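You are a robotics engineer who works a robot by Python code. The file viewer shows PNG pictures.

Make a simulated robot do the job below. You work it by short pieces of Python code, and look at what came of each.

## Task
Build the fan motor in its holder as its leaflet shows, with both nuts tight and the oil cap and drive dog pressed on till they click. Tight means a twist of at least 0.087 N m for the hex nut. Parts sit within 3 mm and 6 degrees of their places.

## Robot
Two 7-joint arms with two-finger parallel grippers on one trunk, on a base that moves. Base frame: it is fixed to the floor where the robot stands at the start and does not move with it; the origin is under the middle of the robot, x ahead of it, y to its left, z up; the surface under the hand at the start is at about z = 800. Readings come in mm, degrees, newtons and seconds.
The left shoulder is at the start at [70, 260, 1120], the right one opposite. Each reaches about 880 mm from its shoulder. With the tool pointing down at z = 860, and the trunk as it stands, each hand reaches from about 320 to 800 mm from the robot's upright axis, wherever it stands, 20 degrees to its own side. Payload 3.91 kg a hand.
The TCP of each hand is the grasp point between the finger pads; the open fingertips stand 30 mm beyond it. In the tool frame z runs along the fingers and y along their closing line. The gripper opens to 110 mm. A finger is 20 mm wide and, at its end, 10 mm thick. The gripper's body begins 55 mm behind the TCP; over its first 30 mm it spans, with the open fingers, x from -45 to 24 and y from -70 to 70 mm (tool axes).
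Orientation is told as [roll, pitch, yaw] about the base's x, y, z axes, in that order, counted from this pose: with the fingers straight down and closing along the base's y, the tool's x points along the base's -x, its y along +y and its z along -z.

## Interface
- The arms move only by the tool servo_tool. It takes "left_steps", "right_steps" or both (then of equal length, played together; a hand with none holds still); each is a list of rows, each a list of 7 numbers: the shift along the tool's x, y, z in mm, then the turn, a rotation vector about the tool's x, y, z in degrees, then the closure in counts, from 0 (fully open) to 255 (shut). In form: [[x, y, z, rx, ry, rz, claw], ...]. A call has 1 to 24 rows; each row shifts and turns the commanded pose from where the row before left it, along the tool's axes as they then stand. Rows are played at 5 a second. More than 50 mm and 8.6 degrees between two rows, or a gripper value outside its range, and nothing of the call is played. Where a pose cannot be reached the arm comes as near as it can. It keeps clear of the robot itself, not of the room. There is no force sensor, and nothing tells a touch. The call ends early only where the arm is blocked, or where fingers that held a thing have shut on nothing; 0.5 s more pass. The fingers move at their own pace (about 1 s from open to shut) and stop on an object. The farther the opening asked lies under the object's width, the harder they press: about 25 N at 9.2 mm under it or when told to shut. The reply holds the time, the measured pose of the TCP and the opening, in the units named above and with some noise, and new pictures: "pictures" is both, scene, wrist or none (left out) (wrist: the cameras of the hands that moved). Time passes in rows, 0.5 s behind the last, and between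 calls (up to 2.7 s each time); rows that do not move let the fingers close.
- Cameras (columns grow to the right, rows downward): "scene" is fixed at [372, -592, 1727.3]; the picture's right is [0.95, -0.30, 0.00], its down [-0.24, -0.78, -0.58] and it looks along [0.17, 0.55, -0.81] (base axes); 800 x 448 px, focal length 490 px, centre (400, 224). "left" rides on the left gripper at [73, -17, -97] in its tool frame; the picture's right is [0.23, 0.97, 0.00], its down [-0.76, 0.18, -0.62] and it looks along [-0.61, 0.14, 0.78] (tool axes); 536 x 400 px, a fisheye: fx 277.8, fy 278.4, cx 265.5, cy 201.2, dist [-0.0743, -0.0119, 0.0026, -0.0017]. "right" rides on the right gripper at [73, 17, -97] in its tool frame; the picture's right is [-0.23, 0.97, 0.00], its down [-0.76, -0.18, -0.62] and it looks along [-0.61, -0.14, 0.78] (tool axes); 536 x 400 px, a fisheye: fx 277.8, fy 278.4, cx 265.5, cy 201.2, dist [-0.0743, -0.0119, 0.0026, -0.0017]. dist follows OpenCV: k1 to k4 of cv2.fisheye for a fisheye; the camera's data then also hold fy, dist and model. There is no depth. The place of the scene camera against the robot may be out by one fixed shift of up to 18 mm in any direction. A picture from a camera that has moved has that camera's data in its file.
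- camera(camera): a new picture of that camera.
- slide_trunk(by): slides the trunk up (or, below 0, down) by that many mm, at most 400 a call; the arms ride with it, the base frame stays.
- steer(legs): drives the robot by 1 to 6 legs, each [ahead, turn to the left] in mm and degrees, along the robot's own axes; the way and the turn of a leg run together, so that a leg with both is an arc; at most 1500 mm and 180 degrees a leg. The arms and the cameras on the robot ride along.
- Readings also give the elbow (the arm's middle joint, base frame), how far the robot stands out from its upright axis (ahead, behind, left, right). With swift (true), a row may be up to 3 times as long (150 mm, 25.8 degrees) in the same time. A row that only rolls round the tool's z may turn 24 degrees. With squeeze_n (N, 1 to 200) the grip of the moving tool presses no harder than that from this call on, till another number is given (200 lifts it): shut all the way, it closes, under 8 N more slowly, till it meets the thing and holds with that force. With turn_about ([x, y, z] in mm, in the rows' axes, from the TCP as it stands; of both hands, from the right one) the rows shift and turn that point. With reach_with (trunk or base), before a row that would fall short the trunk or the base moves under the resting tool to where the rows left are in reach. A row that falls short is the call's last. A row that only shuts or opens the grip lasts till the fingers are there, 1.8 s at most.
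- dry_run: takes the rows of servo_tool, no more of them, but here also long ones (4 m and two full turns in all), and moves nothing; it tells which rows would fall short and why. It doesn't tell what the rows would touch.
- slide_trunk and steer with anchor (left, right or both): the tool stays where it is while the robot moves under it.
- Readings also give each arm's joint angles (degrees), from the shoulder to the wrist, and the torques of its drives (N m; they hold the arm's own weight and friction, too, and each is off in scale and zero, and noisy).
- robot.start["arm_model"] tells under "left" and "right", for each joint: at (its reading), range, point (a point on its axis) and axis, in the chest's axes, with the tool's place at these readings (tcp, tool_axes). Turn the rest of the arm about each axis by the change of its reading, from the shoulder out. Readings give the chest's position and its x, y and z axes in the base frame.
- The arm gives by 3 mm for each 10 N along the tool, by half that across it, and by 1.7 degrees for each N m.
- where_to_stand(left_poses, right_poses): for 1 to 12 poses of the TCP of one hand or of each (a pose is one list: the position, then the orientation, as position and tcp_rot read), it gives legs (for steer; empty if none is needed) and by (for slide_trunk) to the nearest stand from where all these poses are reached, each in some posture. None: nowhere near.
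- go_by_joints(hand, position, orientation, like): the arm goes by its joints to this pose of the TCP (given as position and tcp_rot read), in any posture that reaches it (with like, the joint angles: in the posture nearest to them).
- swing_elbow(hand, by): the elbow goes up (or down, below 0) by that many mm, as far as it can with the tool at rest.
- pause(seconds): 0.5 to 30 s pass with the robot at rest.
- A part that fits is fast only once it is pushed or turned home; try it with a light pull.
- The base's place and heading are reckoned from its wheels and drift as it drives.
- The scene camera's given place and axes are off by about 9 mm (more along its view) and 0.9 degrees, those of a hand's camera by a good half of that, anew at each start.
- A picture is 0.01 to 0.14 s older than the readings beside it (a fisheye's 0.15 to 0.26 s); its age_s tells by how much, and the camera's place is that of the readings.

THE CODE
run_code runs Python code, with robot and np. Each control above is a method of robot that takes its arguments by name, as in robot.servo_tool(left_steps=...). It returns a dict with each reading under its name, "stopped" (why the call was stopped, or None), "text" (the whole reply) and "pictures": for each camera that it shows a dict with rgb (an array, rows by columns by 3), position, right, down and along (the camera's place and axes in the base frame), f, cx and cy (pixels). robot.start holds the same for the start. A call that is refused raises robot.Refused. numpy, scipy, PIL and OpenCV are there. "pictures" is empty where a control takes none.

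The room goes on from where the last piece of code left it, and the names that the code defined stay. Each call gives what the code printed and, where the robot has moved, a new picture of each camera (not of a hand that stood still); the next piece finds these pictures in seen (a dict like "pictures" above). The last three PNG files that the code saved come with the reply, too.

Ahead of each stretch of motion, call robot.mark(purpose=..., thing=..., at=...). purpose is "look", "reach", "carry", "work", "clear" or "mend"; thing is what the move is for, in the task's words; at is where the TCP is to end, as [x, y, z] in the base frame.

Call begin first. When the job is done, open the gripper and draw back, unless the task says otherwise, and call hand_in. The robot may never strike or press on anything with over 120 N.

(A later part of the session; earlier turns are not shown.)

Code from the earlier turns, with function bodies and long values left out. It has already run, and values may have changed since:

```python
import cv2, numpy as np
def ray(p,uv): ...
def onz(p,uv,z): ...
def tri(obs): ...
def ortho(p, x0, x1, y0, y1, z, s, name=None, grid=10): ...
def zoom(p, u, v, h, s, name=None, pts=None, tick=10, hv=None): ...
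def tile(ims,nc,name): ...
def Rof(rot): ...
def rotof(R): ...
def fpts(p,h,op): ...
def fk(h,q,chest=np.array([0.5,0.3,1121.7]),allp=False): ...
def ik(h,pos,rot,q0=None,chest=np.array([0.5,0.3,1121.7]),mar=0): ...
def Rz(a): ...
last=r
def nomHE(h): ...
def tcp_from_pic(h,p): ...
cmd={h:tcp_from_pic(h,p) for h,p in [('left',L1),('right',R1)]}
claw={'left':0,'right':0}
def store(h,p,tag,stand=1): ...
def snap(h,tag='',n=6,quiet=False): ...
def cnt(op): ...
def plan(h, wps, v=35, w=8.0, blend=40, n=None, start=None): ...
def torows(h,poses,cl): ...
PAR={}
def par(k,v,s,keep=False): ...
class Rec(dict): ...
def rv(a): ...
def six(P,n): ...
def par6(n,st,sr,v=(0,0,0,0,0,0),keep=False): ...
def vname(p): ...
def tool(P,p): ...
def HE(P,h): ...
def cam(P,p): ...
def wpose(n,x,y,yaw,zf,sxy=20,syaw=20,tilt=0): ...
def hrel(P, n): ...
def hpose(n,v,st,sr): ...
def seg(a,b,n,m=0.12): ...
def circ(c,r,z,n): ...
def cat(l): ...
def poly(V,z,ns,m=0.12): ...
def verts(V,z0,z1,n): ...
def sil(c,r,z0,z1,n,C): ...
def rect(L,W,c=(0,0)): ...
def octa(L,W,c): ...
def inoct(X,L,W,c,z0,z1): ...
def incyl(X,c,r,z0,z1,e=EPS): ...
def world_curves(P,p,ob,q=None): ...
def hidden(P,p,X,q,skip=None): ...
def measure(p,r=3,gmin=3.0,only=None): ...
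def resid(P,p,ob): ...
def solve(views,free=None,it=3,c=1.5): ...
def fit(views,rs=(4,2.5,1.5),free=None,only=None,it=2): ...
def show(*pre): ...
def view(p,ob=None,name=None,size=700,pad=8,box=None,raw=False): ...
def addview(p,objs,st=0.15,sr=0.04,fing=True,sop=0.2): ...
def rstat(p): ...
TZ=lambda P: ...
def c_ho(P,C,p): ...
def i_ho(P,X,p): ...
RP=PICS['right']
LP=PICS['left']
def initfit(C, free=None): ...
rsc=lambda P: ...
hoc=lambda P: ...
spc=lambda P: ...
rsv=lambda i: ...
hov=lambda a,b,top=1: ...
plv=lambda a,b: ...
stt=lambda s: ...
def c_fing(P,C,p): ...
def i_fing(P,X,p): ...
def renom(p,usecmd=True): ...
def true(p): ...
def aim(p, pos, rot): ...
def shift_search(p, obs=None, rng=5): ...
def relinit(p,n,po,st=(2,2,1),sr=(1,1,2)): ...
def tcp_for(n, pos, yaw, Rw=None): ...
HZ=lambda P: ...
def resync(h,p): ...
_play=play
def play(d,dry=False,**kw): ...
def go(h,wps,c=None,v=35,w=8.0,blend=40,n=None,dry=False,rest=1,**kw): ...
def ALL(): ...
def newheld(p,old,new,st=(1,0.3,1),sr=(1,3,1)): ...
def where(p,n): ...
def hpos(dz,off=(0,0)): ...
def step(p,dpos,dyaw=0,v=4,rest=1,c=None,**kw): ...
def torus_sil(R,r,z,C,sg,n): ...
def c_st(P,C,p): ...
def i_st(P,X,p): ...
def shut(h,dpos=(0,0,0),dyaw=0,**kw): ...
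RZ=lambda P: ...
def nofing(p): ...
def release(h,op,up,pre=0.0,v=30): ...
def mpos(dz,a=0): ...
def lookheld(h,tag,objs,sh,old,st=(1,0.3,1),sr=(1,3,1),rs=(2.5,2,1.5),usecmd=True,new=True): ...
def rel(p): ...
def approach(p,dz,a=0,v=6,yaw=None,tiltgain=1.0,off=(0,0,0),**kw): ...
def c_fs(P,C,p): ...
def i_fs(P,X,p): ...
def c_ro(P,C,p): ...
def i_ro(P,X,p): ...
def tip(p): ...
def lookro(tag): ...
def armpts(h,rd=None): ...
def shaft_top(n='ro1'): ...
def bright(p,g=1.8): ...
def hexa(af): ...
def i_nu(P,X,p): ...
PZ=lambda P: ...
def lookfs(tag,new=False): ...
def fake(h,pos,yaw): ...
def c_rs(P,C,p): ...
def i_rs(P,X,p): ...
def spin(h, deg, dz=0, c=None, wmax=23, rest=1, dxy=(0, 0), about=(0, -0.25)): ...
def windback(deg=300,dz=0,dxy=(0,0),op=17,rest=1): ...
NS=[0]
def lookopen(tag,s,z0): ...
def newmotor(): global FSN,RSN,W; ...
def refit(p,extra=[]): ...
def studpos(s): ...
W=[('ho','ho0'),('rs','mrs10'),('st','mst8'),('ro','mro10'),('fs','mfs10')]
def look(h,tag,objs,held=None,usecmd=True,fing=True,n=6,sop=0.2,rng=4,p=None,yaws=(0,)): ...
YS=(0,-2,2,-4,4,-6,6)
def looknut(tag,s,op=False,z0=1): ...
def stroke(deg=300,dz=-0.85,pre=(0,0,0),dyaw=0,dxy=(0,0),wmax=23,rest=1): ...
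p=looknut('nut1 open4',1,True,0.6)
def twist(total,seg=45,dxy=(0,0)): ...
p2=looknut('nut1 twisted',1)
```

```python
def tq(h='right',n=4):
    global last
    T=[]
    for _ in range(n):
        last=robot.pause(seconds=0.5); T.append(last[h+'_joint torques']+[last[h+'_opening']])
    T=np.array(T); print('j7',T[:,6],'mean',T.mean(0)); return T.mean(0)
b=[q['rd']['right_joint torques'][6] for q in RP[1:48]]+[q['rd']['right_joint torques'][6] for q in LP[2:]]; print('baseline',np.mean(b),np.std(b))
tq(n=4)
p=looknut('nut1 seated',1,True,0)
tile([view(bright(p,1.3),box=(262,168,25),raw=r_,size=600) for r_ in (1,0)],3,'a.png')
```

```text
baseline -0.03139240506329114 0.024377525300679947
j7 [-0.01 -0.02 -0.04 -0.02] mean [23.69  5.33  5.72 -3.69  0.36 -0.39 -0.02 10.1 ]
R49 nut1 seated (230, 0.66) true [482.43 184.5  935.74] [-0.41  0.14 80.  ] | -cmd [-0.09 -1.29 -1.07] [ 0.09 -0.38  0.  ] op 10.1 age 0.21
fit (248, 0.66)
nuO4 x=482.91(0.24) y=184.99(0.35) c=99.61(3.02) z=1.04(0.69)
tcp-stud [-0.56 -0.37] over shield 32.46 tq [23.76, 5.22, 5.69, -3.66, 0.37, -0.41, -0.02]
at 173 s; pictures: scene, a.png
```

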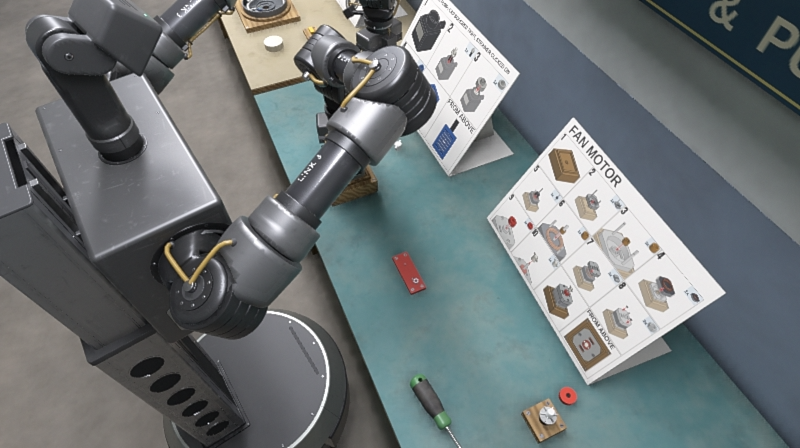

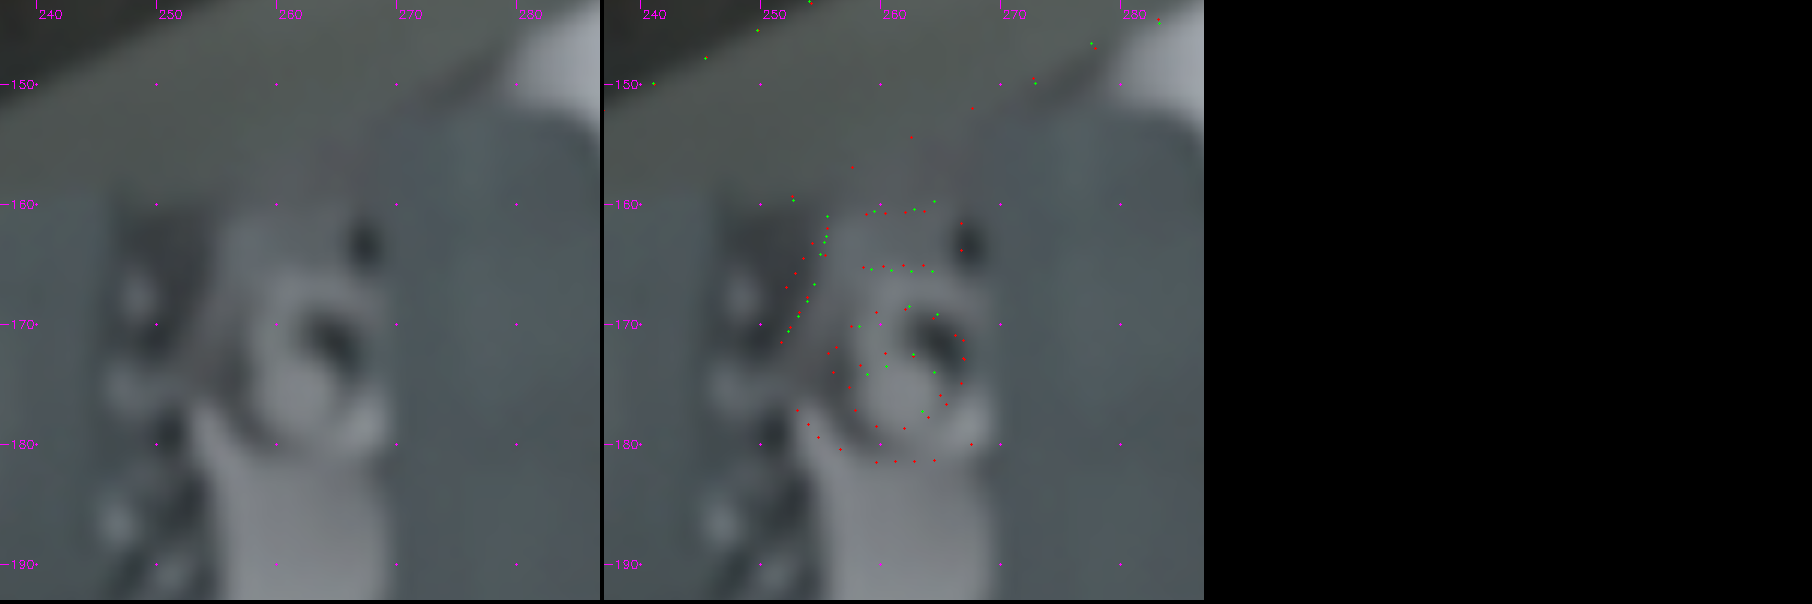

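```python
windback(deg=22,dz=0.3,rest=0)
shut('right')
def slowtw(n,d=5):
    for i in range(n):
        r=_play({'right':(spin('right',-d,rest=0),255)})
        print('   twist',(i+1)*d,'op',r['right_opening'],'j7 torque',round(r['right_joint torques'][6]+0.031,2))
slowtw(3)
```

```text
right 3 rows; pos [484.4, 186.6, 936.1] [0.1, 0.2, 101.9] op 17.1 q [115.2, -7.4, -106.5, 98.1, -67.0, 22.1, 111.5] chest 1120.5 t 174.7
right 1 rows; pos [484.0, 186.4, 935.9] [0.0, 0.2, 101.9] op 9.3 q [115.8, -7.5, -107.3, 98.3, -65.8, 22.4, 111.9] chest 1120.1 t 175.3
right 2 rows; pos [484.1, 186.5, 935.9] [0.0, 0.1, 97.3] op 9.2 q [115.3, -7.3, -106.6, 98.4, -66.6, 22.0, 116.4] chest 1120.1 t 176.1
   twist 5 op 9.2 j7 torque 0.17
right 2 rows; pos [484.2, 186.2, 935.9] [0.0, 0.0, 92.2] op 9.4 q [114.8, -7.1, -105.9, 98.4, -67.5, 21.6, 121.2] chest 1120.3 t 177.0
   twist 10 op 9.4 j7 torque 0.17
right 2 rows; pos [484.1, 186.4, 935.9] [-0.2, 0.0, 87.1] op 9.9 q [114.4, -7.1, -105.2, 98.3, -68.4, 21.2, 126.1] chest 1120.4 t 177.8
   twist 15 op 9.9 j7 torque 0.16
at 178 s; pictures: scene, right
```

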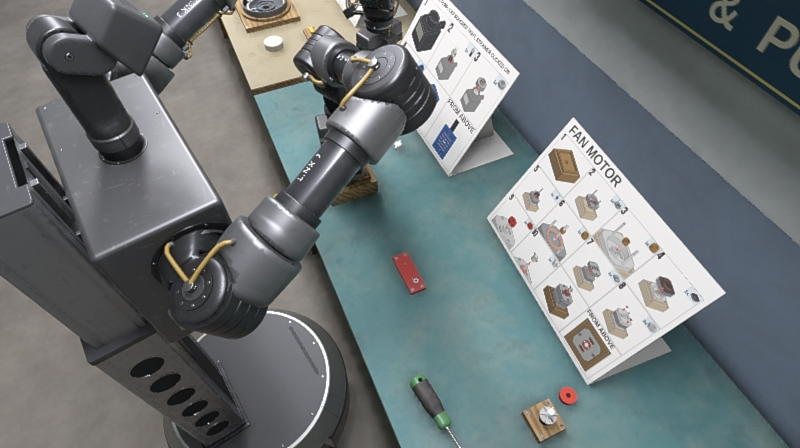

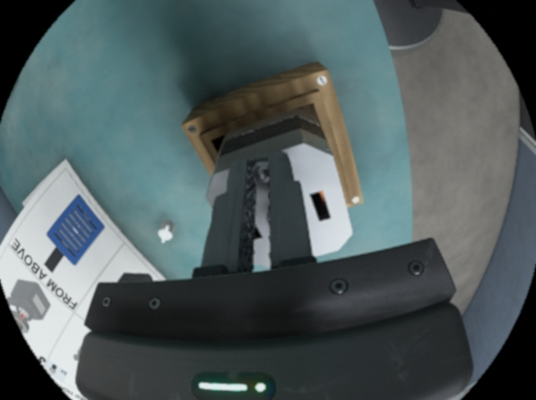

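```python
def rollpath(h,pts,deg,v=35,blend=40,n=None,hold=1,start=None):
    # path through pts while the tool only rolls by deg (counter-clockwise from above)
    t0,R_=start or cmd[h]; ps=plan(h,[(a,R_) for a in pts],v=v,blend=blend,n=n,start=start); N=len(ps)
    k=np.arange(N)+1.; wv=np.clip(np.minimum(k-hold,N+1-k)/2,0,1); u=np.cumsum(wv)/wv.sum()
    return [(a,R_@rv([0,0,-deg*s])) for (a,b),s in zip(ps,u)]
c0=cmd['right']; y0=rotof(c0[1])[2]-360; print(y0)
tg=np.array([PAR['nu2.x']-1.0,PAR['nu2.y']+0.3,PZ(PAR)+31.3+9])
robot.mark(purpose='clear',thing='first hex nut',at=(c0[0]+[0,0,40]).tolist())
play({'right':([c0],cnt(18))})
robot.mark(purpose='reach',thing='second hex nut',at=(tg-[0,0,8]).tolist())
ps=rollpath('right',[c0[0]+[0,-3,55],tg+[-8,35,110],tg],-50-y0,blend=[30,80],n=17,hold=2)
try:
    play({'right':(ps+[ps[-1]]*2,cnt(18))})
    WN=[('pl','pl0'),('nu','nu2')]
    p=look('right','over nut2',WN)
    fit([p,RP[31],RP[32],RP[24]],(2,1.5),free=lambda k:k.startswith((vname(p)+'.','nu2.'))); show('nu2',vname(p))
    t,R=true(p); print(t-[PAR['nu2.x'],PAR['nu2.y'],PZ(PAR)+31.3],rotof(R),last['right_joint torques'])
    view(p,box=(262,160,45),name='a.png')
except robot.Refused as e: print('refused',e)
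```

```text
-273.00004104869885
right 1 rows; pos [483.4, 184.3, 935.8] [-0.2, 0.0, 87.0] op 17.8 q [114.3, -7.0, -105.2, 98.5, -68.4, 21.1, 126.4] chest 1120.3 t 178.4
refused row 4 steps farther than a row can; nothing moved
at 178 s; pictures: scene, right
```

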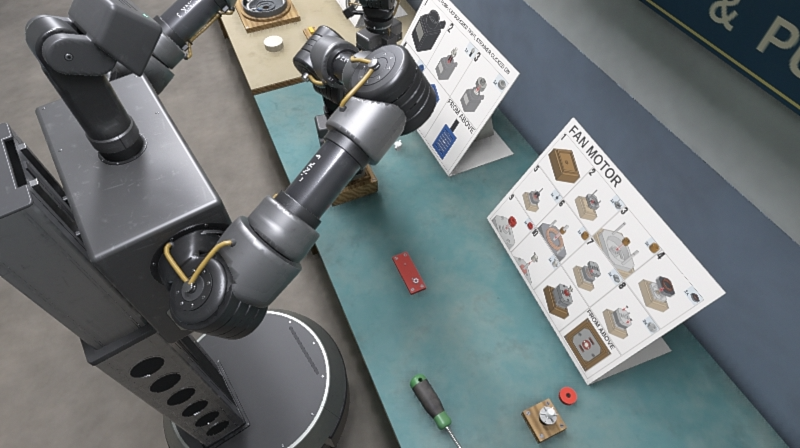

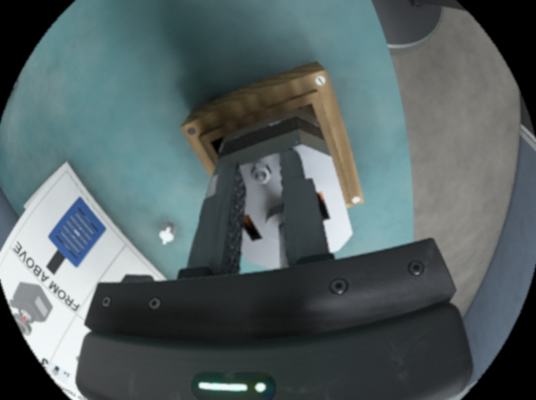

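```python
import inspect
for i,p in enumerate(RP):
    try:
        t,R=true(p)
        print(i,p.get('tag'),np.round(t,1),np.round(rotof(R),1),'cmd',np.round(p['cmd'][0],1),'op',p['op'],[o[1] for o in p['objs']])
    except Exception as e: print(i,p.get('tag'),'err',e)
show('nu1','nu2','oc0')
print(YS, NS)
```

```text
0 start [ 359.2 -142.6 1065.1] [ 0.2 -0.   0.1] cmd [ 464.3  -19.1 1065.5] op 109.9 ['ho0', 'pl0', 'spR0', 'spL0', 'rs0', 'tool', 'sta0', 'oc0']
1 stand [ 463.6  -19.4 1064.5] [ 0.1 -0.1 17. ] cmd [ 464.3  -19.1 1065.5] op 109.9 ['ho0', 'pl0', 'spR0', 'spL0', 'rs0', 'tool', 'sta0', 'oc0', 'fs0']
2 to rs [593.1   9.  964.9] [ -0.    0.2 -34.5] cmd [595.  10. 965.] op 109.9 ['ho0', 'pl0', 'spR0', 'spL0', 'rs0', 'tool', 'nu1', 'nu2']
3 above rs [612.5  22.6 868.8] [ -0.1   0.3 -46.2] cmd [614.   22.6 868. ] op 99.8 ['ho0', 'pl0', 'spR0', 'spL0', 'rs0', 'tool']
4 grip rs [610.2  22.6 834.9] [  0.3  -0.  -46.3] cmd [610.9  22.8 836.9] op 80.0 ['ho0', 'pl0', 'spR0', 'spL0', 'rsH', 'nu1', 'nu2']
5 rs over holder [585.4  59.5 917.5] [  0.   -0.3 -52.9] cmd [585.3  59.8 918.3] op 67.7 []
6 regrip rs [605.7  26.9 836.8] [  0.1   0.1 -46.8] cmd [605.4  26.6 835.3] op 98.2 ['ho0', 'pl0', 'spR0', 'spL0', 'rs1', 'tool']
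7 regrip rs2 [611.3  22.6 834.9] [  0.1   0.3 -46.3] cmd [611.  23. 835.] op 79.5 ['ho0', 'pl0', 'spR0', 'spL0', 'rsH2', 'nu1', 'nu2']
8 lift rs [611.   23.5 859.9] [  0.1   0.3 -46.3] cmd [611.  23. 860.] op 79.5 ['ho0', 'pl0', 'spR0', 'spL0', 'rsH2', 'nu1', 'nu2']
9 rs over holder [480.9 225.8 895.9] [  0.1   0.2 -83.5] cmd [480.2 225.3 896.1] op 79.5 ['ho0', 'pl0', 'spR0', 'spL0', 'rsH3']
10 rs over rim [478.5 225.2 885.6] [  0.1   0.2 -84.4] cmd [477.9 224.7 884.6] op 79.5 ['ho0', 'pl0', 'spR0', 'spL0', 'rsH4']
11 rs in [478.9 225.2 878. ] [ -0.    0.3 -84.4] cmd [478.  224.5 874.1] op 79.5 ['ho0', 'pl0', 'spR0', 'spL0', 'rs_R11']
12 rs placed [479.7 224.5 949.4] [ -0.1   0.3 -84.3] cmd [478.  224.5 949.1] op 97.5 ['ho0', 'pl0', 'spR0', 'spL0', 'rs2', 'tool']
13 over stator [ 668.9 -296.7  937.9] [  -0.3    0.1 -149.8] cmd [ 668. -295.  940.] op 109.5 ['ho0', 'pl0', 'spR0', 'spL0', 'rs2', 'tool', 'sta0', 'oc0']
14 at stator [ 658.9 -297.7  843.6] [   0.1   -0.4 -150.3] cmd [ 657.7 -296.2  844.8] op 95.7 ['pl0', 'spR0', 'oc0', 'sta0', 'tool', 'nu1', 'nu2']
15 stator lifted [ 658.4 -297.7  874. ] [   0.2   -0.3 -150.3] cmd [ 657.5 -296.6  874.8] op 79.8 ['pl0', 'spR0', 'oc0', 'st_R15']
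16 stator over studs [478.1 225.  962.4] [ -0.4  -0.5 -84.6] cmd [476.9 224.2 961.3] op 79.8 ['ho0', 'pl0', 'spR0', 'rs3', 'sp1', 'st_R16']
17 stator near studs [478.4 223.1 948.4] [  0.3  -0.5 -84.1] cmd [477.2 223.4 946.5] op 79.8 ['ho0', 'pl0', 'spR0', 'rs3', 'sp1', 'st_R16']
18 stator near studs2 [478.  224.  946.1] [  0.1  -0.5 -84.1] cmd [476.8 224.4 944.8] op 79.8 ['ho0', 'pl0', 'spR0', 'rs3', 'sp1', 'st_R16']
19 stator started [478.6 224.4 939.9] [  0.1  -0.4 -84.1] cmd [476.9 224.6 938.8] op 79.8 ['ho0', 'pl0', 'spR0', 'rs3', 'sp1', 'st_R19']
20 stator half [478.1 223.7 917.2] [  0.1  -0.5 -84.2] cmd [476.6 224.4 914.8] op 79.8 ['ho0', 'pl0', 'spR0', 'rs3', 'sp1', 'st_R20']
21 stator down [478.  224.8 894.5] [  0.2  -0.5 -84.1] cmd [476.6 224.7 891.8] op 79.8 ['ho0', 'pl0', 'spR0', 'rs3', 'sp1', 'st_R21']
22 stator placed [477.2 224.9 958.3] [  0.2  -0.3 -84.1] cmd [476.6 224.7 956.8] op 96.0 ['ho0', 'pl0', 'spR0', 'rs4', 'sp2', 'sta1', 'tool']
23 over spR [ 497.3 -101.4  903.7] [  0.    0.1 -84.2] cmd [ 497.2 -101.   905. ] op 36.4 ['pl0', 'spR0', 'tool', 'nu1', 'nu2']
24 at spR [ 499.2 -101.3  833.1] [  0.1   0.1 -84.2] cmd [ 498.1 -101.   834.8] op 28.4 ['pl0', 'spR0', 'tool', 'nu1', 'nu2']
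25 spR over shaft [479.6 224.4 995.4] [  0.1   0.1 -84.2] cmd [477.7 224.3 993.7] op 14.8 ['ho0', 'rs5', 'sta2', 'ro1', 'sp_R25']
26 spR near shaft [477.9 223.7 979.9] [  0.1   0.  -84.2] cmd [476.3 223.5 978.8] op 14.8 ['ho0', 'rs5', 'sta2', 'ro1', 'sp_R25']
27 spR on shaft [478.4 223.8 972.1] [  0.    0.1 -84.2] cmd [477.1 223.5 971.3] op 14.8 ['ho0', 'rs5', 'sta2', 'ro1', 'sp_R27']
28 spR low [478.6 224.9 924.5] [ -0.1  -0.1 -84.1] cmd [477.4 224.1 922.3] op 14.8 ['ho0', 'rs5', 'sta2', 'ro1', 'sp_R25']
29 spR placed [478.  224.  987.1] [  0.1   0.1 -84.2] cmd [477.4 224.1 988.3] op 22.1 ['ho0', 'rs6', 'sta3', 'ro2', 'sp3', 'tool']
30 over nut1 [547.5 -80.7 878.8] [  0.    0.4 -86.9] cmd [547.5 -82.  880. ] op 25.0 ['pl0', 'nu1', 'nu2', 'tool']
31 at nut1 [549.4 -82.8 841.1] [ -0.3  -0.2 -85.8] cmd [548.4 -82.4 842.2] op 19.9 ['pl0', 'nu1', 'nu2', 'tool']
32 at nut1 low [549.1 -82.  838.7] [ -0.2  -0.2 -85.3] cmd [547.7 -81.8 838.8] op 19.9 ['pl0', 'nu1', 'nu2', 'tool']
33 grip nut1 [548.3 -81.7 838.1] [ -0.2  -0.2 -85.3] cmd [547.4 -81.9 837.6] op 9.1 ['pl0', 'nu2', 'nuH']
34 nut1 over stud [481.6 184.  951.5] [ 0.4 -0.   9.9] cmd [481.5 185.5 951.7] op 9.1 ['ho0', 'rs7', 'sta4', 'ro3', 'fs1', 'nu_R34']
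35 nut1 near stud [482.5 185.9 944.7] [-0.2  0.2  9.8] cmd [482.3 186.7 944.1] op 9.1 ['ho0', 'rs7', 'sta4', 'ro3', 'fs1', 'nu_R34']
36 nut1 on stud [482.6 185.7 941.4] [-0.3  0.2  9.9] cmd [482.3 186.6 940.5] op 9.1 ['ho0', 'rs7', 'sta4', 'ro3', 'fs1', 'nu_R36']
37 nut1 on stud2 [482.8 185.7 939.7] [-0.2  0.2  9.9] cmd [482.3 186.6 938.7] op 9.1 ['ho0', 'rs7', 'sta4', 'ro3', 'fs1', 'nu_R36']
38 nut1 on stud3 [482.9 185.7 938.4] [-0.1  0.2  9.9] cmd [482.1 186.5 936.8] op 9.3 ['ho0', 'rs7', 'sta4', 'ro3', 'fs1', 'nu_R38']
39 nut1 turned 160 [482.3 185.5 938.1] [   0.3   -0.4 -149.6] cmd [481.8 186.5 936.3] op 9.3 ['ho0', 'rs7', 'sta4', 'ro3', 'fs1', 'nu_R38']
40 nut1 turned 320 [482.9 185.9 937.7] [-0.1 -0.1 49.8] cmd [481.9 186.5 935.7] op 9.3 ['ho0', 'mrs8', 'mst8', 'mro8', 'mfs8']
41 nut1 open [482.2 186.3 938.2] [ -0.1  -0.3 -11.2] cmd [481.9 186.3 937.2] op 17.2 ['ho0', 'mrs10', 'mst8', 'mro10', 'mfs10']
42 nut1 turned 620 [482.2 184.7 937.2] [-0.2 -0.1 49.9] cmd [481.8 185.9 936.4] op 9.2 ['ho0', 'mrs10', 'mst10', 'mro10', 'mfs10']
43 nut1 open2 [481.6 185.3 936.7] [ -0.1  -0.4 -13.3] cmd [481.8 185.7 937.1] op 17.1 ['ho0', 'mrs10', 'mst8', 'mro10', 'mfs10']
44 nut1 turned 920 [482.4 185.  935.8] [-0.1 -0.1 55.6] cmd [481.8 185.9 936.2] op 9.3 ['ho0', 'mrs10', 'mst8', 'mro10', 'mfs10']
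45 nut1 open3 [481.5 185.2 937.2] [-0.2 -0.2 -9.9] cmd [482.3 185.7 937.2] op 17.2 ['ho0', 'mrs10', 'mst8', 'mro10', 'mfs10', 'nuO2']
46 nut1 turned 1220 [482.9 185.4 935.7] [-0.2 -0.1 53.1] cmd [482.5 185.9 936.4] op 9.1 ['ho0', 'mrs10', 'mst8', 'mro10', 'mfs10']
47 nut1 open4 [481.8 184.5 934.5] [ -0.1  -0.4 -10. ] cmd [483.1 185.6 936.9] op 17.2 ['ho0', 'mrs10', 'mst8', 'mro10', 'mfs10', 'nuO3']
48 nut1 twisted [482.6 184.2 935.6] [-0.5  0.1 84.2] cmd [482.5 185.8 936.8] op 10.1 ['ho0', 'mrs10', 'mst8', 'mro10', 'mfs10']
49 nut1 seated [482.4 184.5 935.7] [-0.4  0.1 80. ] cmd [482.5 185.8 936.8] op 10.1 ['ho0', 'mrs10', 'mst8', 'mro10', 'mfs10', 'nuO4']
nu1 x=548.49(0.07) y=-82.18(0.09) c=-84.75(1.75)
nu2 x=550.92(0.08) y=-108.47(0.11) c=9.55(1.48)
oc0 x=740.44(0.35) y=-420.91(0.42) c=0.00(0.00)
(0, -2, 2, -4, 4, -6, 6) [4]
at 178 s; pictures: none, as the robot has not moved
```

```python
n2=np.array([PAR['nu2.x'],PAR['nu2.y'],PZ(PAR)])
robot.mark(purpose='reach',thing='second hex nut',at=[float(n2[0]),float(n2[1]),float(n2[2]+31.5)])
c0=cmd['right']
ps=rollpath('right',[c0[0]+[0,0,42],[n2[0]-8,n2[1]+30,925],[n2[0]-1,n2[1],880]],192,n=24,hold=0,blend=[22,30])
print([ (np.round(a).tolist(),round(rotof(b)[2])) for a,b in ps])
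play({'right':(ps,[cnt(18)]*4+[cnt(24)])},dry=True)
```

```text
[([483.0, 186.0, 943.0], 91), ([483.0, 186.0, 953.0], 100), ([483.0, 183.0, 969.0], 108), ([486.0, 169.0, 975.0], 116), ([490.0, 154.0, 973.0], 125), ([493.0, 138.0, 969.0], 133), ([497.0, 122.0, 966.0], 141), ([501.0, 107.0, 963.0], 150), ([504.0, 91.0, 960.0], 158), ([508.0, 75.0, 957.0], 166), ([511.0, 60.0, 953.0], 175), ([515.0, 44.0, 950.0], -177), ([518.0, 29.0, 947.0], -169), ([522.0, 13.0, 944.0], -160), ([526.0, -3.0, 941.0], -152), ([529.0, -18.0, 937.0], -144), ([533.0, -34.0, 934.0], -135), ([536.0, -50.0, 931.0], -127), ([540.0, -65.0, 926.0], -119), ([543.0, -79.0, 918.0], -110), ([546.0, -90.0, 907.0], -102), ([548.0, -99.0, 893.0], -94), ([549.0, -105.0, 884.0], -85), ([550.0, -108.0, 880.0], -81)]
24 rows: every row is in reach
at 178 s; pictures: scene
```

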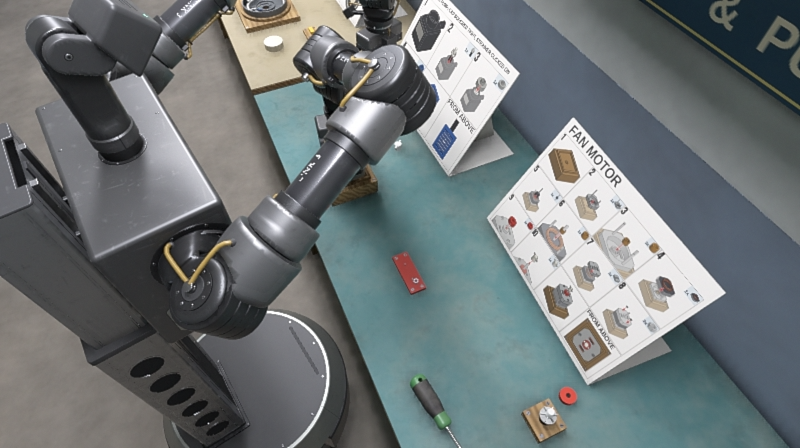

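```python
play({'right':(ps,[cnt(18)]*4+[cnt(24)])})
robot.pause(seconds=0.5)
O2=[('pl','pl0'),('nu','nu2')]
p=look('right','over nut2',O2)
view(p,('nu','nu2'),'v.png',size=700,pad=30)
```

```text
right 24 rows; pos [550.2, -109.7, 877.7] [-0.2, -0.1, -81.2] op 24.0 q [115.6, 35.9, -123.3, 130.2, -63.7, 5.0, -82.3] chest 1119.8 t 183.6
R50 over nut2 (88, 0.53) true [ 550.53 -108.36  877.61] [ -0.2   -0.1  -81.28] | -cmd [ 0.61  0.11 -2.39] [ 0.17  0.18 -0.28] op 24.0 age 0.226
at 184 s; pictures: scene, right, v.png
```

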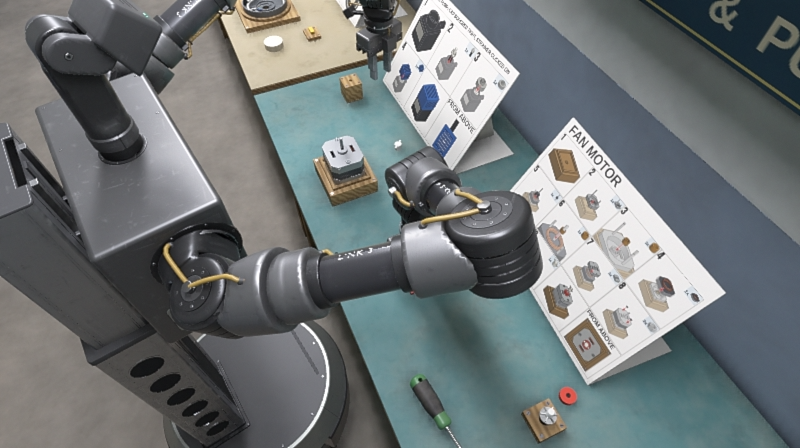

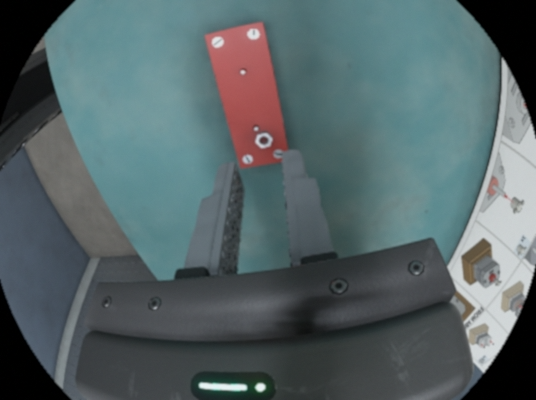

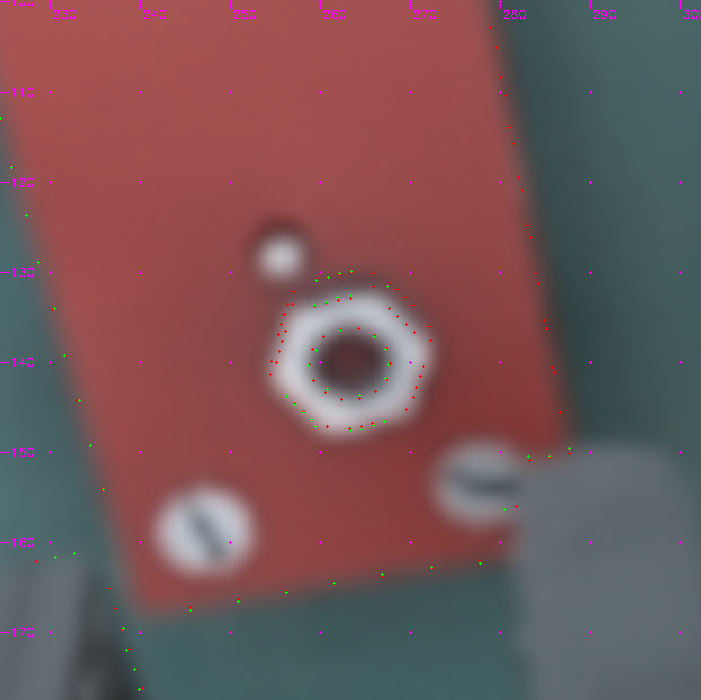

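```python
tgt=np.array([n2[0]-0.9,n2[1],n2[2]+33.2])
go('right',[(tgt+[0,0,10],[0,0,-51]),(tgt,[0,0,-50.4])],c=cnt(19),v=12,blend=5,rest=2)
p=look('right','at nut2',O2)
print(true(p)[0]-n2, last['right_joint torques'])
view(p,('nu','nu2'),'v.png',size=700,pad=40)
```

```text
right 9 rows; pos [551.0, -108.7, 837.6] [0.0, 0.1, -50.4] op 18.9 q [109.5, 35.4, -124.3, 128.4, -62.6, -0.8, -114.4] chest 1119.7 t 186.0
R51 at nut2 (82, 0.44) true [ 549.65 -108.05  838.47] [ -0.07   0.08 -50.46] | -cmd [-0.37  0.42 -1.31] [ 0.02  0.11 -0.06] op 18.9 age 0.218
[-1.27  0.42 31.89] [20.16, -2.02, 4.35, -0.53, 0.6, -0.2, -0.01]
at 186 s; pictures: scene, right, v.png
```

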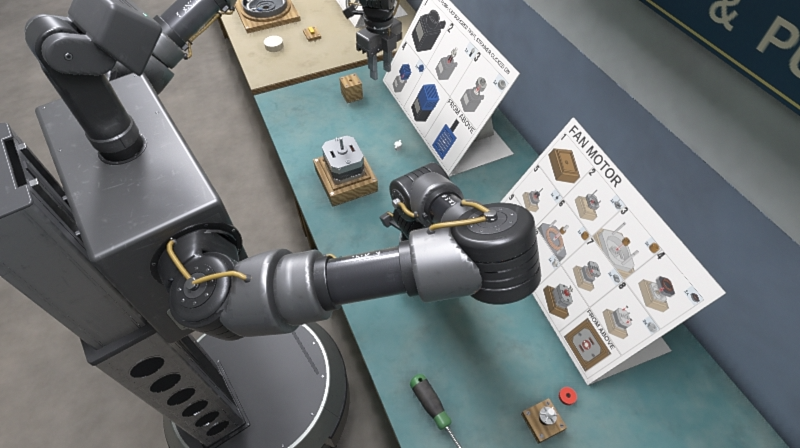

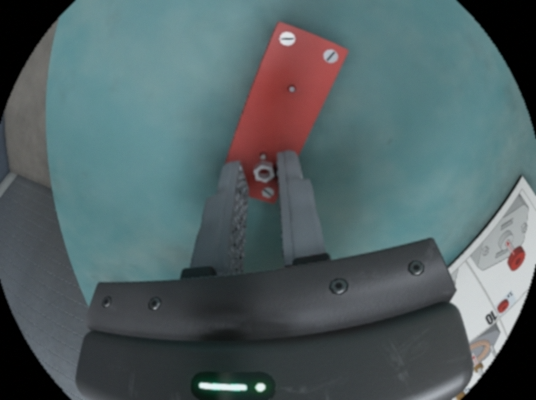

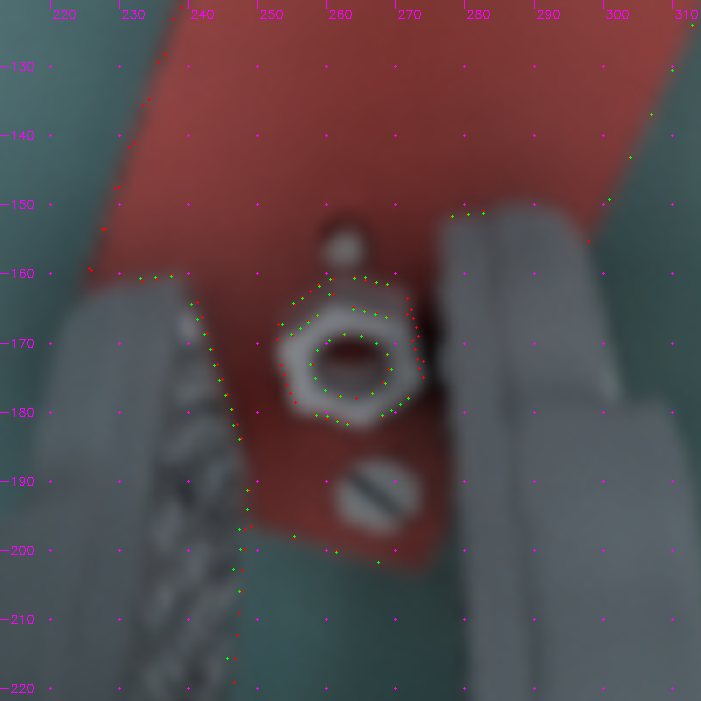

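```python
shut('right',(1.4,-0.4,-0.4))
robot.pause(seconds=0.5)
hpose('nuH2',[PAR['nu_R34.'+k] for k in 'xyzabc'],(2,0.3,1),(1,2,2))
p=lookheld('right','grip nut2',[('pl','pl0')],'nu','nuH2',new=False)
show('nuH','nu_R34')
print(true(p)[0]-n2, last['right_joint torques'])
view(p,('nu','nuH2'),'v.png',size=700,pad=40)
```

```text
right 2 rows; pos [551.7, -109.6, 839.0] [0.1, 0.1, -50.4] op 9.2 q [110.3, 35.2, -125.3, 128.2, -61.6, -0.7, -114.8] chest 1121.6 t 186.9
R52 grip nut2 (17, 0.39) true [ 551.16 -109.05  837.65] [  0.01   0.09 -50.45] | -cmd [-0.26 -0.17 -1.74] [ 0.08  0.05 -0.05] op 9.2 age 0.229
fit (42, 1.11)
nuH2 x=-0.05(0.00) y=-0.36(0.00) z=-31.48(0.00) a=0.25(0.00) b=0.20(0.00) c=0.31(0.00)
R52 x=-1.12(0.24) y=0.27(0.49) z=-1.69(0.64) a=0.01(0.12) b=0.02(0.12) c=-0.02(0.10) op=9.20(0.00)
R52 part vs motor [  72.42 -332.81  -33.53] [ 0.39 -0.02 33.04] tq [19.84, -0.78, 3.99, -1.43, 0.29, -0.31, -0.05]
nuH x=-0.02(0.21) y=-0.33(0.13) z=-31.48(0.29) a=0.25(0.50) b=0.19(0.49) c=0.31(2.76)
nu_R34 x=-0.05(0.19) y=-0.36(0.13) z=-31.48(0.20) a=0.25(0.30) b=0.20(0.50) c=0.31(1.96)
[ 0.24 -0.57 31.05] [19.84, -0.78, 3.99, -1.43, 0.29, -0.31, -0.05]
at 187 s; pictures: scene, right, v.png
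```

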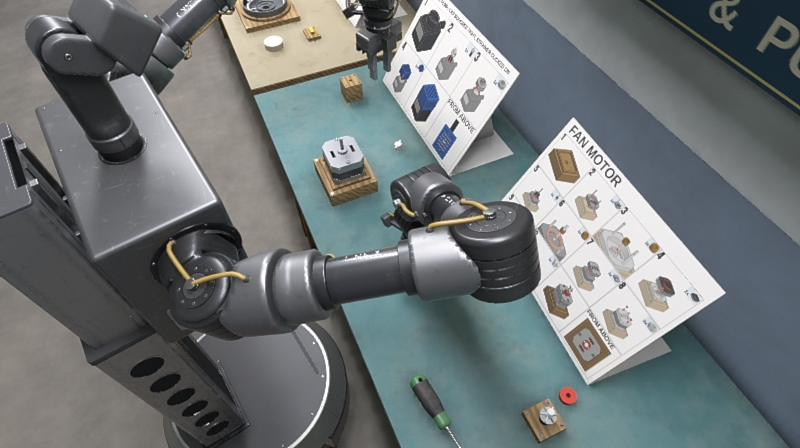

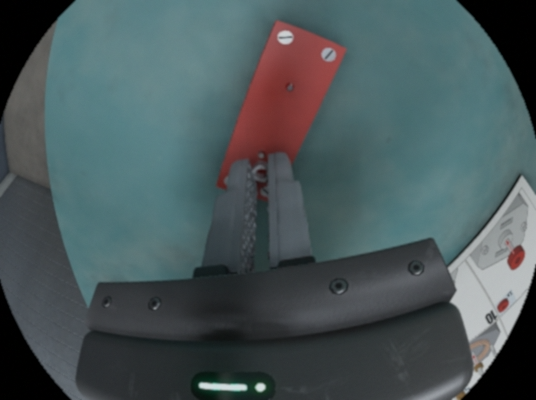

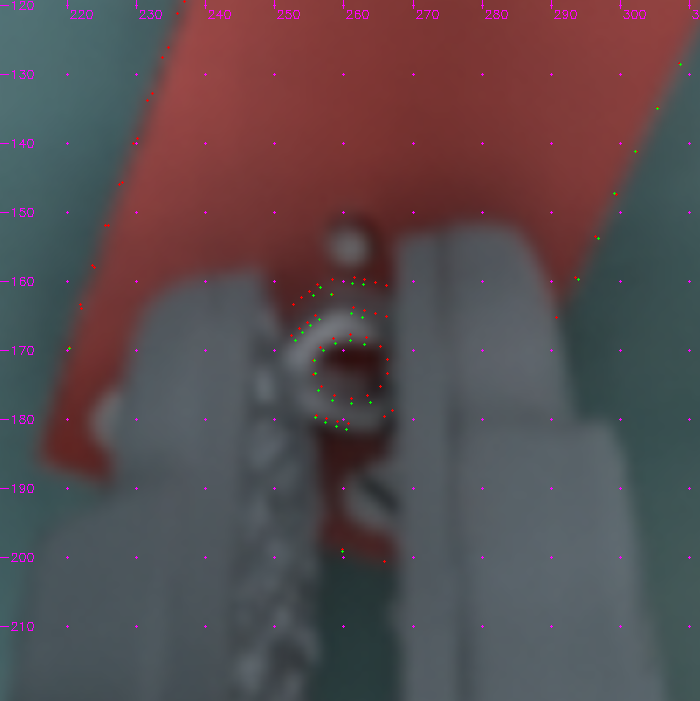

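```python
s2=studpos(-1); print(s2)
c0=cmd['right']
wps=[(c0[0]+[0,0,75],[0,0,-45]),([505,150,992],[0,0,-5]),([s2[0]+2,s2[1]+2,995],[0,0,8]),([s2[0]-0.6,s2[1]+0.8,952],[0,0,10])]
ps=plan('right',wps,v=38,blend=[45,60,22])
print([ (np.round(a).tolist(),round(rotof(b)[2])) for a,b in ps])
play({'right':(ps+[ps[-1]]*2,255)},dry=True)
```

```text
[474.   262.35 911.2 ]
[([551.0, -109.0, 852.0], -49), ([551.0, -109.0, 877.0], -48), ([549.0, -94.0, 911.0], -43), ([543.0, -62.0, 928.0], -38), ([537.0, -27.0, 939.0], -32), ([530.0, 9.0, 950.0], -27), ([524.0, 45.0, 960.0], -21), ([518.0, 80.0, 971.0], -16), ([511.0, 116.0, 981.0], -10), ([504.0, 152.0, 988.0], -5), ([495.0, 188.0, 993.0], -1), ([486.0, 225.0, 994.0], 4), ([477.0, 260.0, 989.0], 8), ([474.0, 263.0, 965.0], 9), ([473.0, 263.0, 952.0], 10)]
17 rows: every row is in reach
at 187 s; pictures: scene
```

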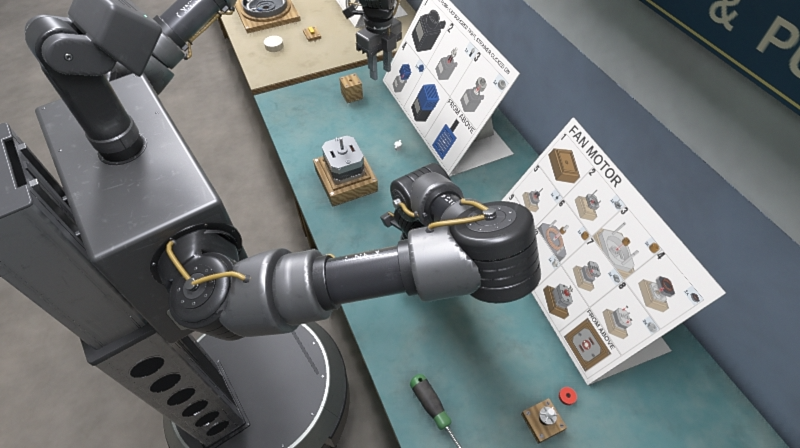

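```python
robot.mark(purpose='carry',thing='second hex nut',at=[float(s2[0]),float(s2[1]),938.5])
ps=plan('right',wps,v=30,blend=[45,60,22])
play({'right':(ps+[ps[-1]]*2,255)})
p=lookheld('right','nut2 over stud',W,'nu','nuH2',st=(1,0.2,0.5),sr=(0.3,0.5,2))
print('nut-stud',where(p,p['held'])[0]-s2)
view(p,('nu',p['held']),'v.png',size=800,pad=60)
```

```text
right 21 rows; pos [474.5, 263.3, 950.9] [0.1, 0.0, 10.0] op 9.2 q [121.1, -20.2, -113.7, 81.7, -58.7, 33.5, -157.8] chest 1121.5 t 192.0
R53 nut2 over stud (233, 0.66) true [471.89 262.25 950.15] [-0.08 -0.25 10.03] | -cmd [-1.51 -0.89 -1.85] [-0.03 -0.26  0.03] op 9.2 age 0.208
fit (256, 0.66)
nu_R53 x=0.50(0.31) y=-0.41(0.15) z=-31.41(0.45) a=0.28(0.30) b=0.26(0.49) c=0.44(1.95)
R53 x=-2.25(0.11) y=-1.12(0.09) z=-1.32(0.12) a=-0.11(0.05) b=-0.24(0.06) c=0.05(0.06) op=9.20(0.00)
R53 part vs motor [-5.82 38.3  79.09] [ 0.19  0.05 93.64] tq [21.05, 7.76, 3.34, -4.81, 0.38, -0.14, -0.06]
nut-stud [-1.4  -0.41  7.56]
at 192 s; pictures: scene, right, v.png
```

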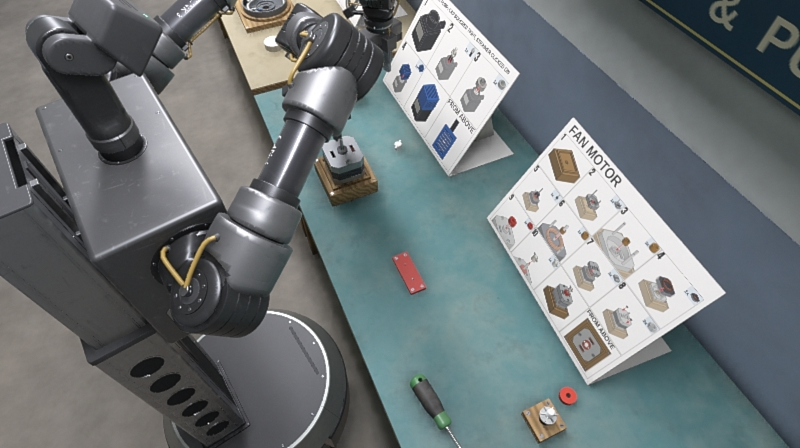

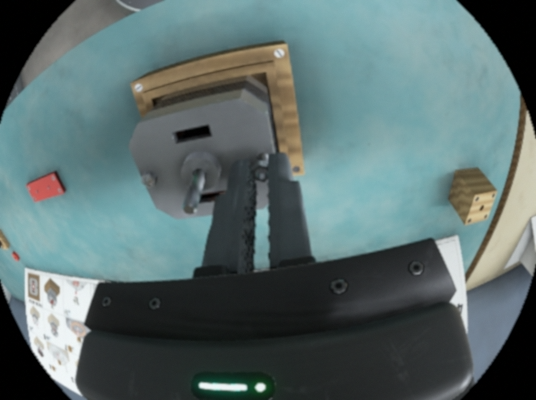

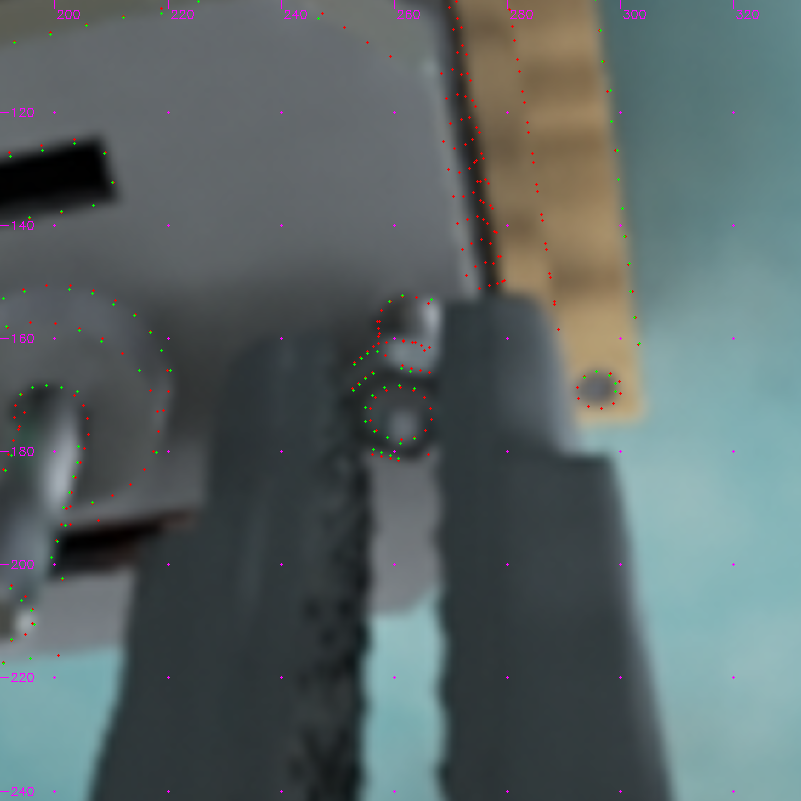

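```python
step(p,(1.8,0.6,-5.8),rest=2)
p=lookheld('right','nut2 near stud',W,'nu','nuH2',st=(0.5,0.2,0.5),sr=(0.3,0.5,2))
print('nut-stud',where(p,p['held'])[0]-s2, 'tcp-stud',true(p)[0]-s2)
view(p,('nu',p['held']),'v.png',size=800,pad=30)
```

```text
right 6 rows; pos [475.4, 264.2, 944.6] [0.1, 0.0, 10.0] op 9.2 q [120.5, -20.3, -114.2, 81.4, -58.4, 33.1, -158.0] chest 1121.5 t 193.2
R54 nut2 near stud (226, 0.63) true [473.78 262.51 944.48] [-0.02 -0.29 10.03] | -cmd [-1.42 -1.24 -1.72] [ 0.03 -0.29  0.03] op 9.2 age 0.226
fit (245, 0.65)
nu_R54 x=0.36(0.28) y=-0.36(0.16) z=-31.30(0.41) a=0.27(0.30) b=0.31(0.49) c=0.42(1.96)
R54 x=-1.89(0.10) y=-1.05(0.09) z=-0.96(0.12) a=-0.03(0.05) b=-0.28(0.06) c=-0.02(0.06) op=9.20(0.00)
R54 part vs motor [-4.06 38.61 73.52] [ 0.23  0.07 93.63] tq [21.01, 7.41, 3.63, -4.6, 0.5, -0.16, -0.07]
nut-stud [ 0.36 -0.1   1.99] tcp-stud [-0.22  0.17 33.29]
at 193 s; pictures: scene, right, v.png
```

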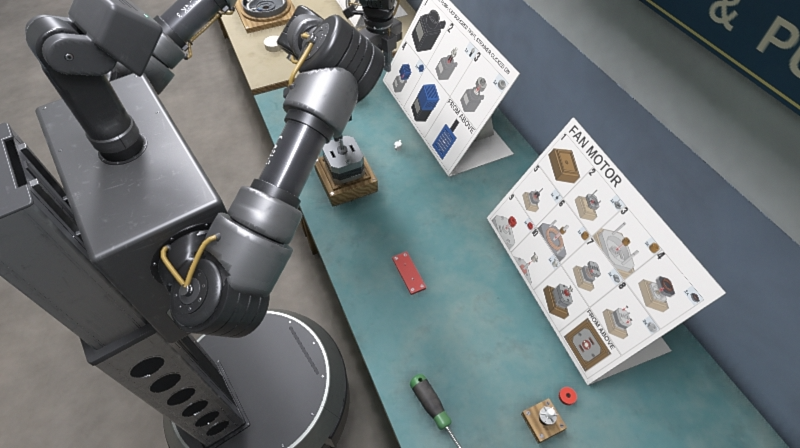

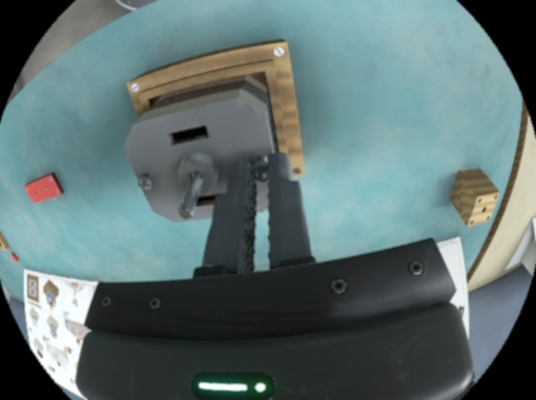

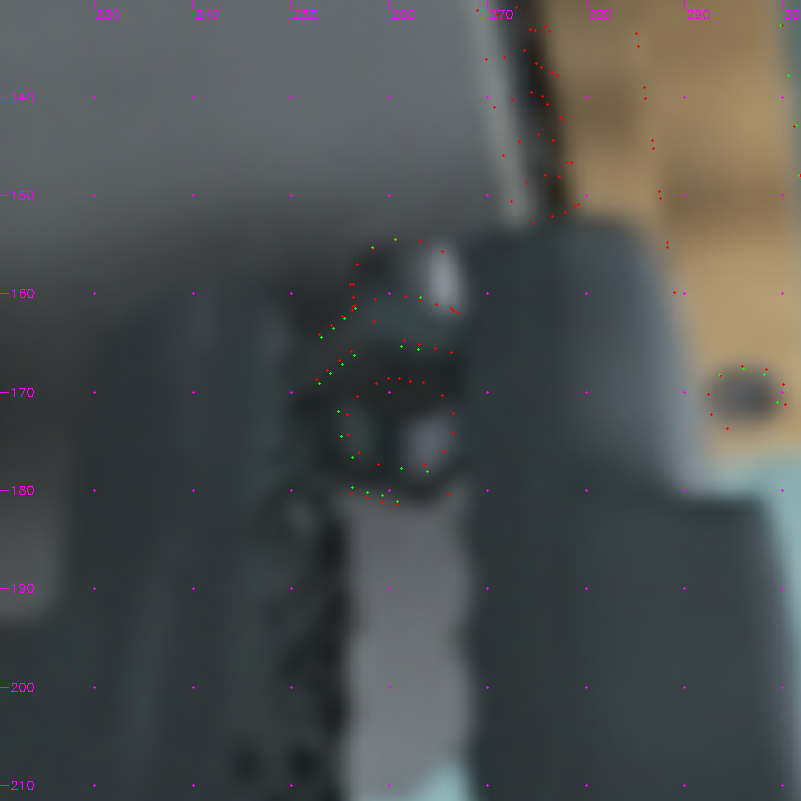

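```python
step(p,(-0.1,0.1,-7.2),v=2.5,rest=2)
p=lookheld('right','nut2 on stud',W,'nu','nu_R54',st=(0.5,0.2,1),sr=(0.3,2,2))
print('nut-stud',where(p,p['held'])[0]-s2, 'tcp-stud',true(p)[0]-s2,'over shield',true(p)[0][2]-mpos(PAR['fs1.z']+PAR['FS.H'])[2])
view(p,('nu',p['held']),'v.png',size=800,pad=30)
for i in (35,36,37,38): print(RP[i]['rd']['right_joint torques'],RP[i]['op'])
```

```text
right 7 rows; pos [474.9, 263.1, 939.0] [0.1, 0.0, 10.0] op 9.2 q [119.7, -20.4, -114.6, 81.4, -58.1, 32.4, -157.9] chest 1121.5 t 194.7
R55 nut2 on stud (218, 0.65) true [473.97 262.74 937.87] [-0.04 -0.26 10.03] | -cmd [-1.12 -1.1  -1.13] [ 0.01 -0.26  0.03] op 9.2 age 0.228
fit (231, 0.68)
nu_R55 x=0.50(0.40) y=-0.29(0.18) z=-31.42(0.60) a=0.26(0.30) b=1.37(1.73) c=0.17(1.92)
R55 x=-1.17(0.10) y=-0.96(0.08) z=-0.91(0.12) a=-0.05(0.05) b=-0.30(0.06) c=-0.00(0.06) op=9.20(0.00)
R55 part vs motor [-3.76 38.93 66.77] [ 0.02  1.13 93.38] tq [20.77, 7.21, 3.16, -4.36, 0.39, -0.23, -0.04]
nut-stud [ 0.66  0.21 -4.75] tcp-stud [-0.02  0.4  26.67] over shield 34.58174722415458
[21.74, 6.41, 4.43, -3.68, 0.44, -0.18, -0.03] 9.1
[21.89, 5.93, 4.47, -3.82, 0.4, -0.25, -0.03] 9.1
[21.88, 5.68, 4.37, -3.56, 0.41, -0.2, -0.03] 9.1
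[21.06, 5.1, 4.45, -2.72, 0.49, 0.33, -0.03] 9.3
at 195 s; pictures: scene, right, v.png
```

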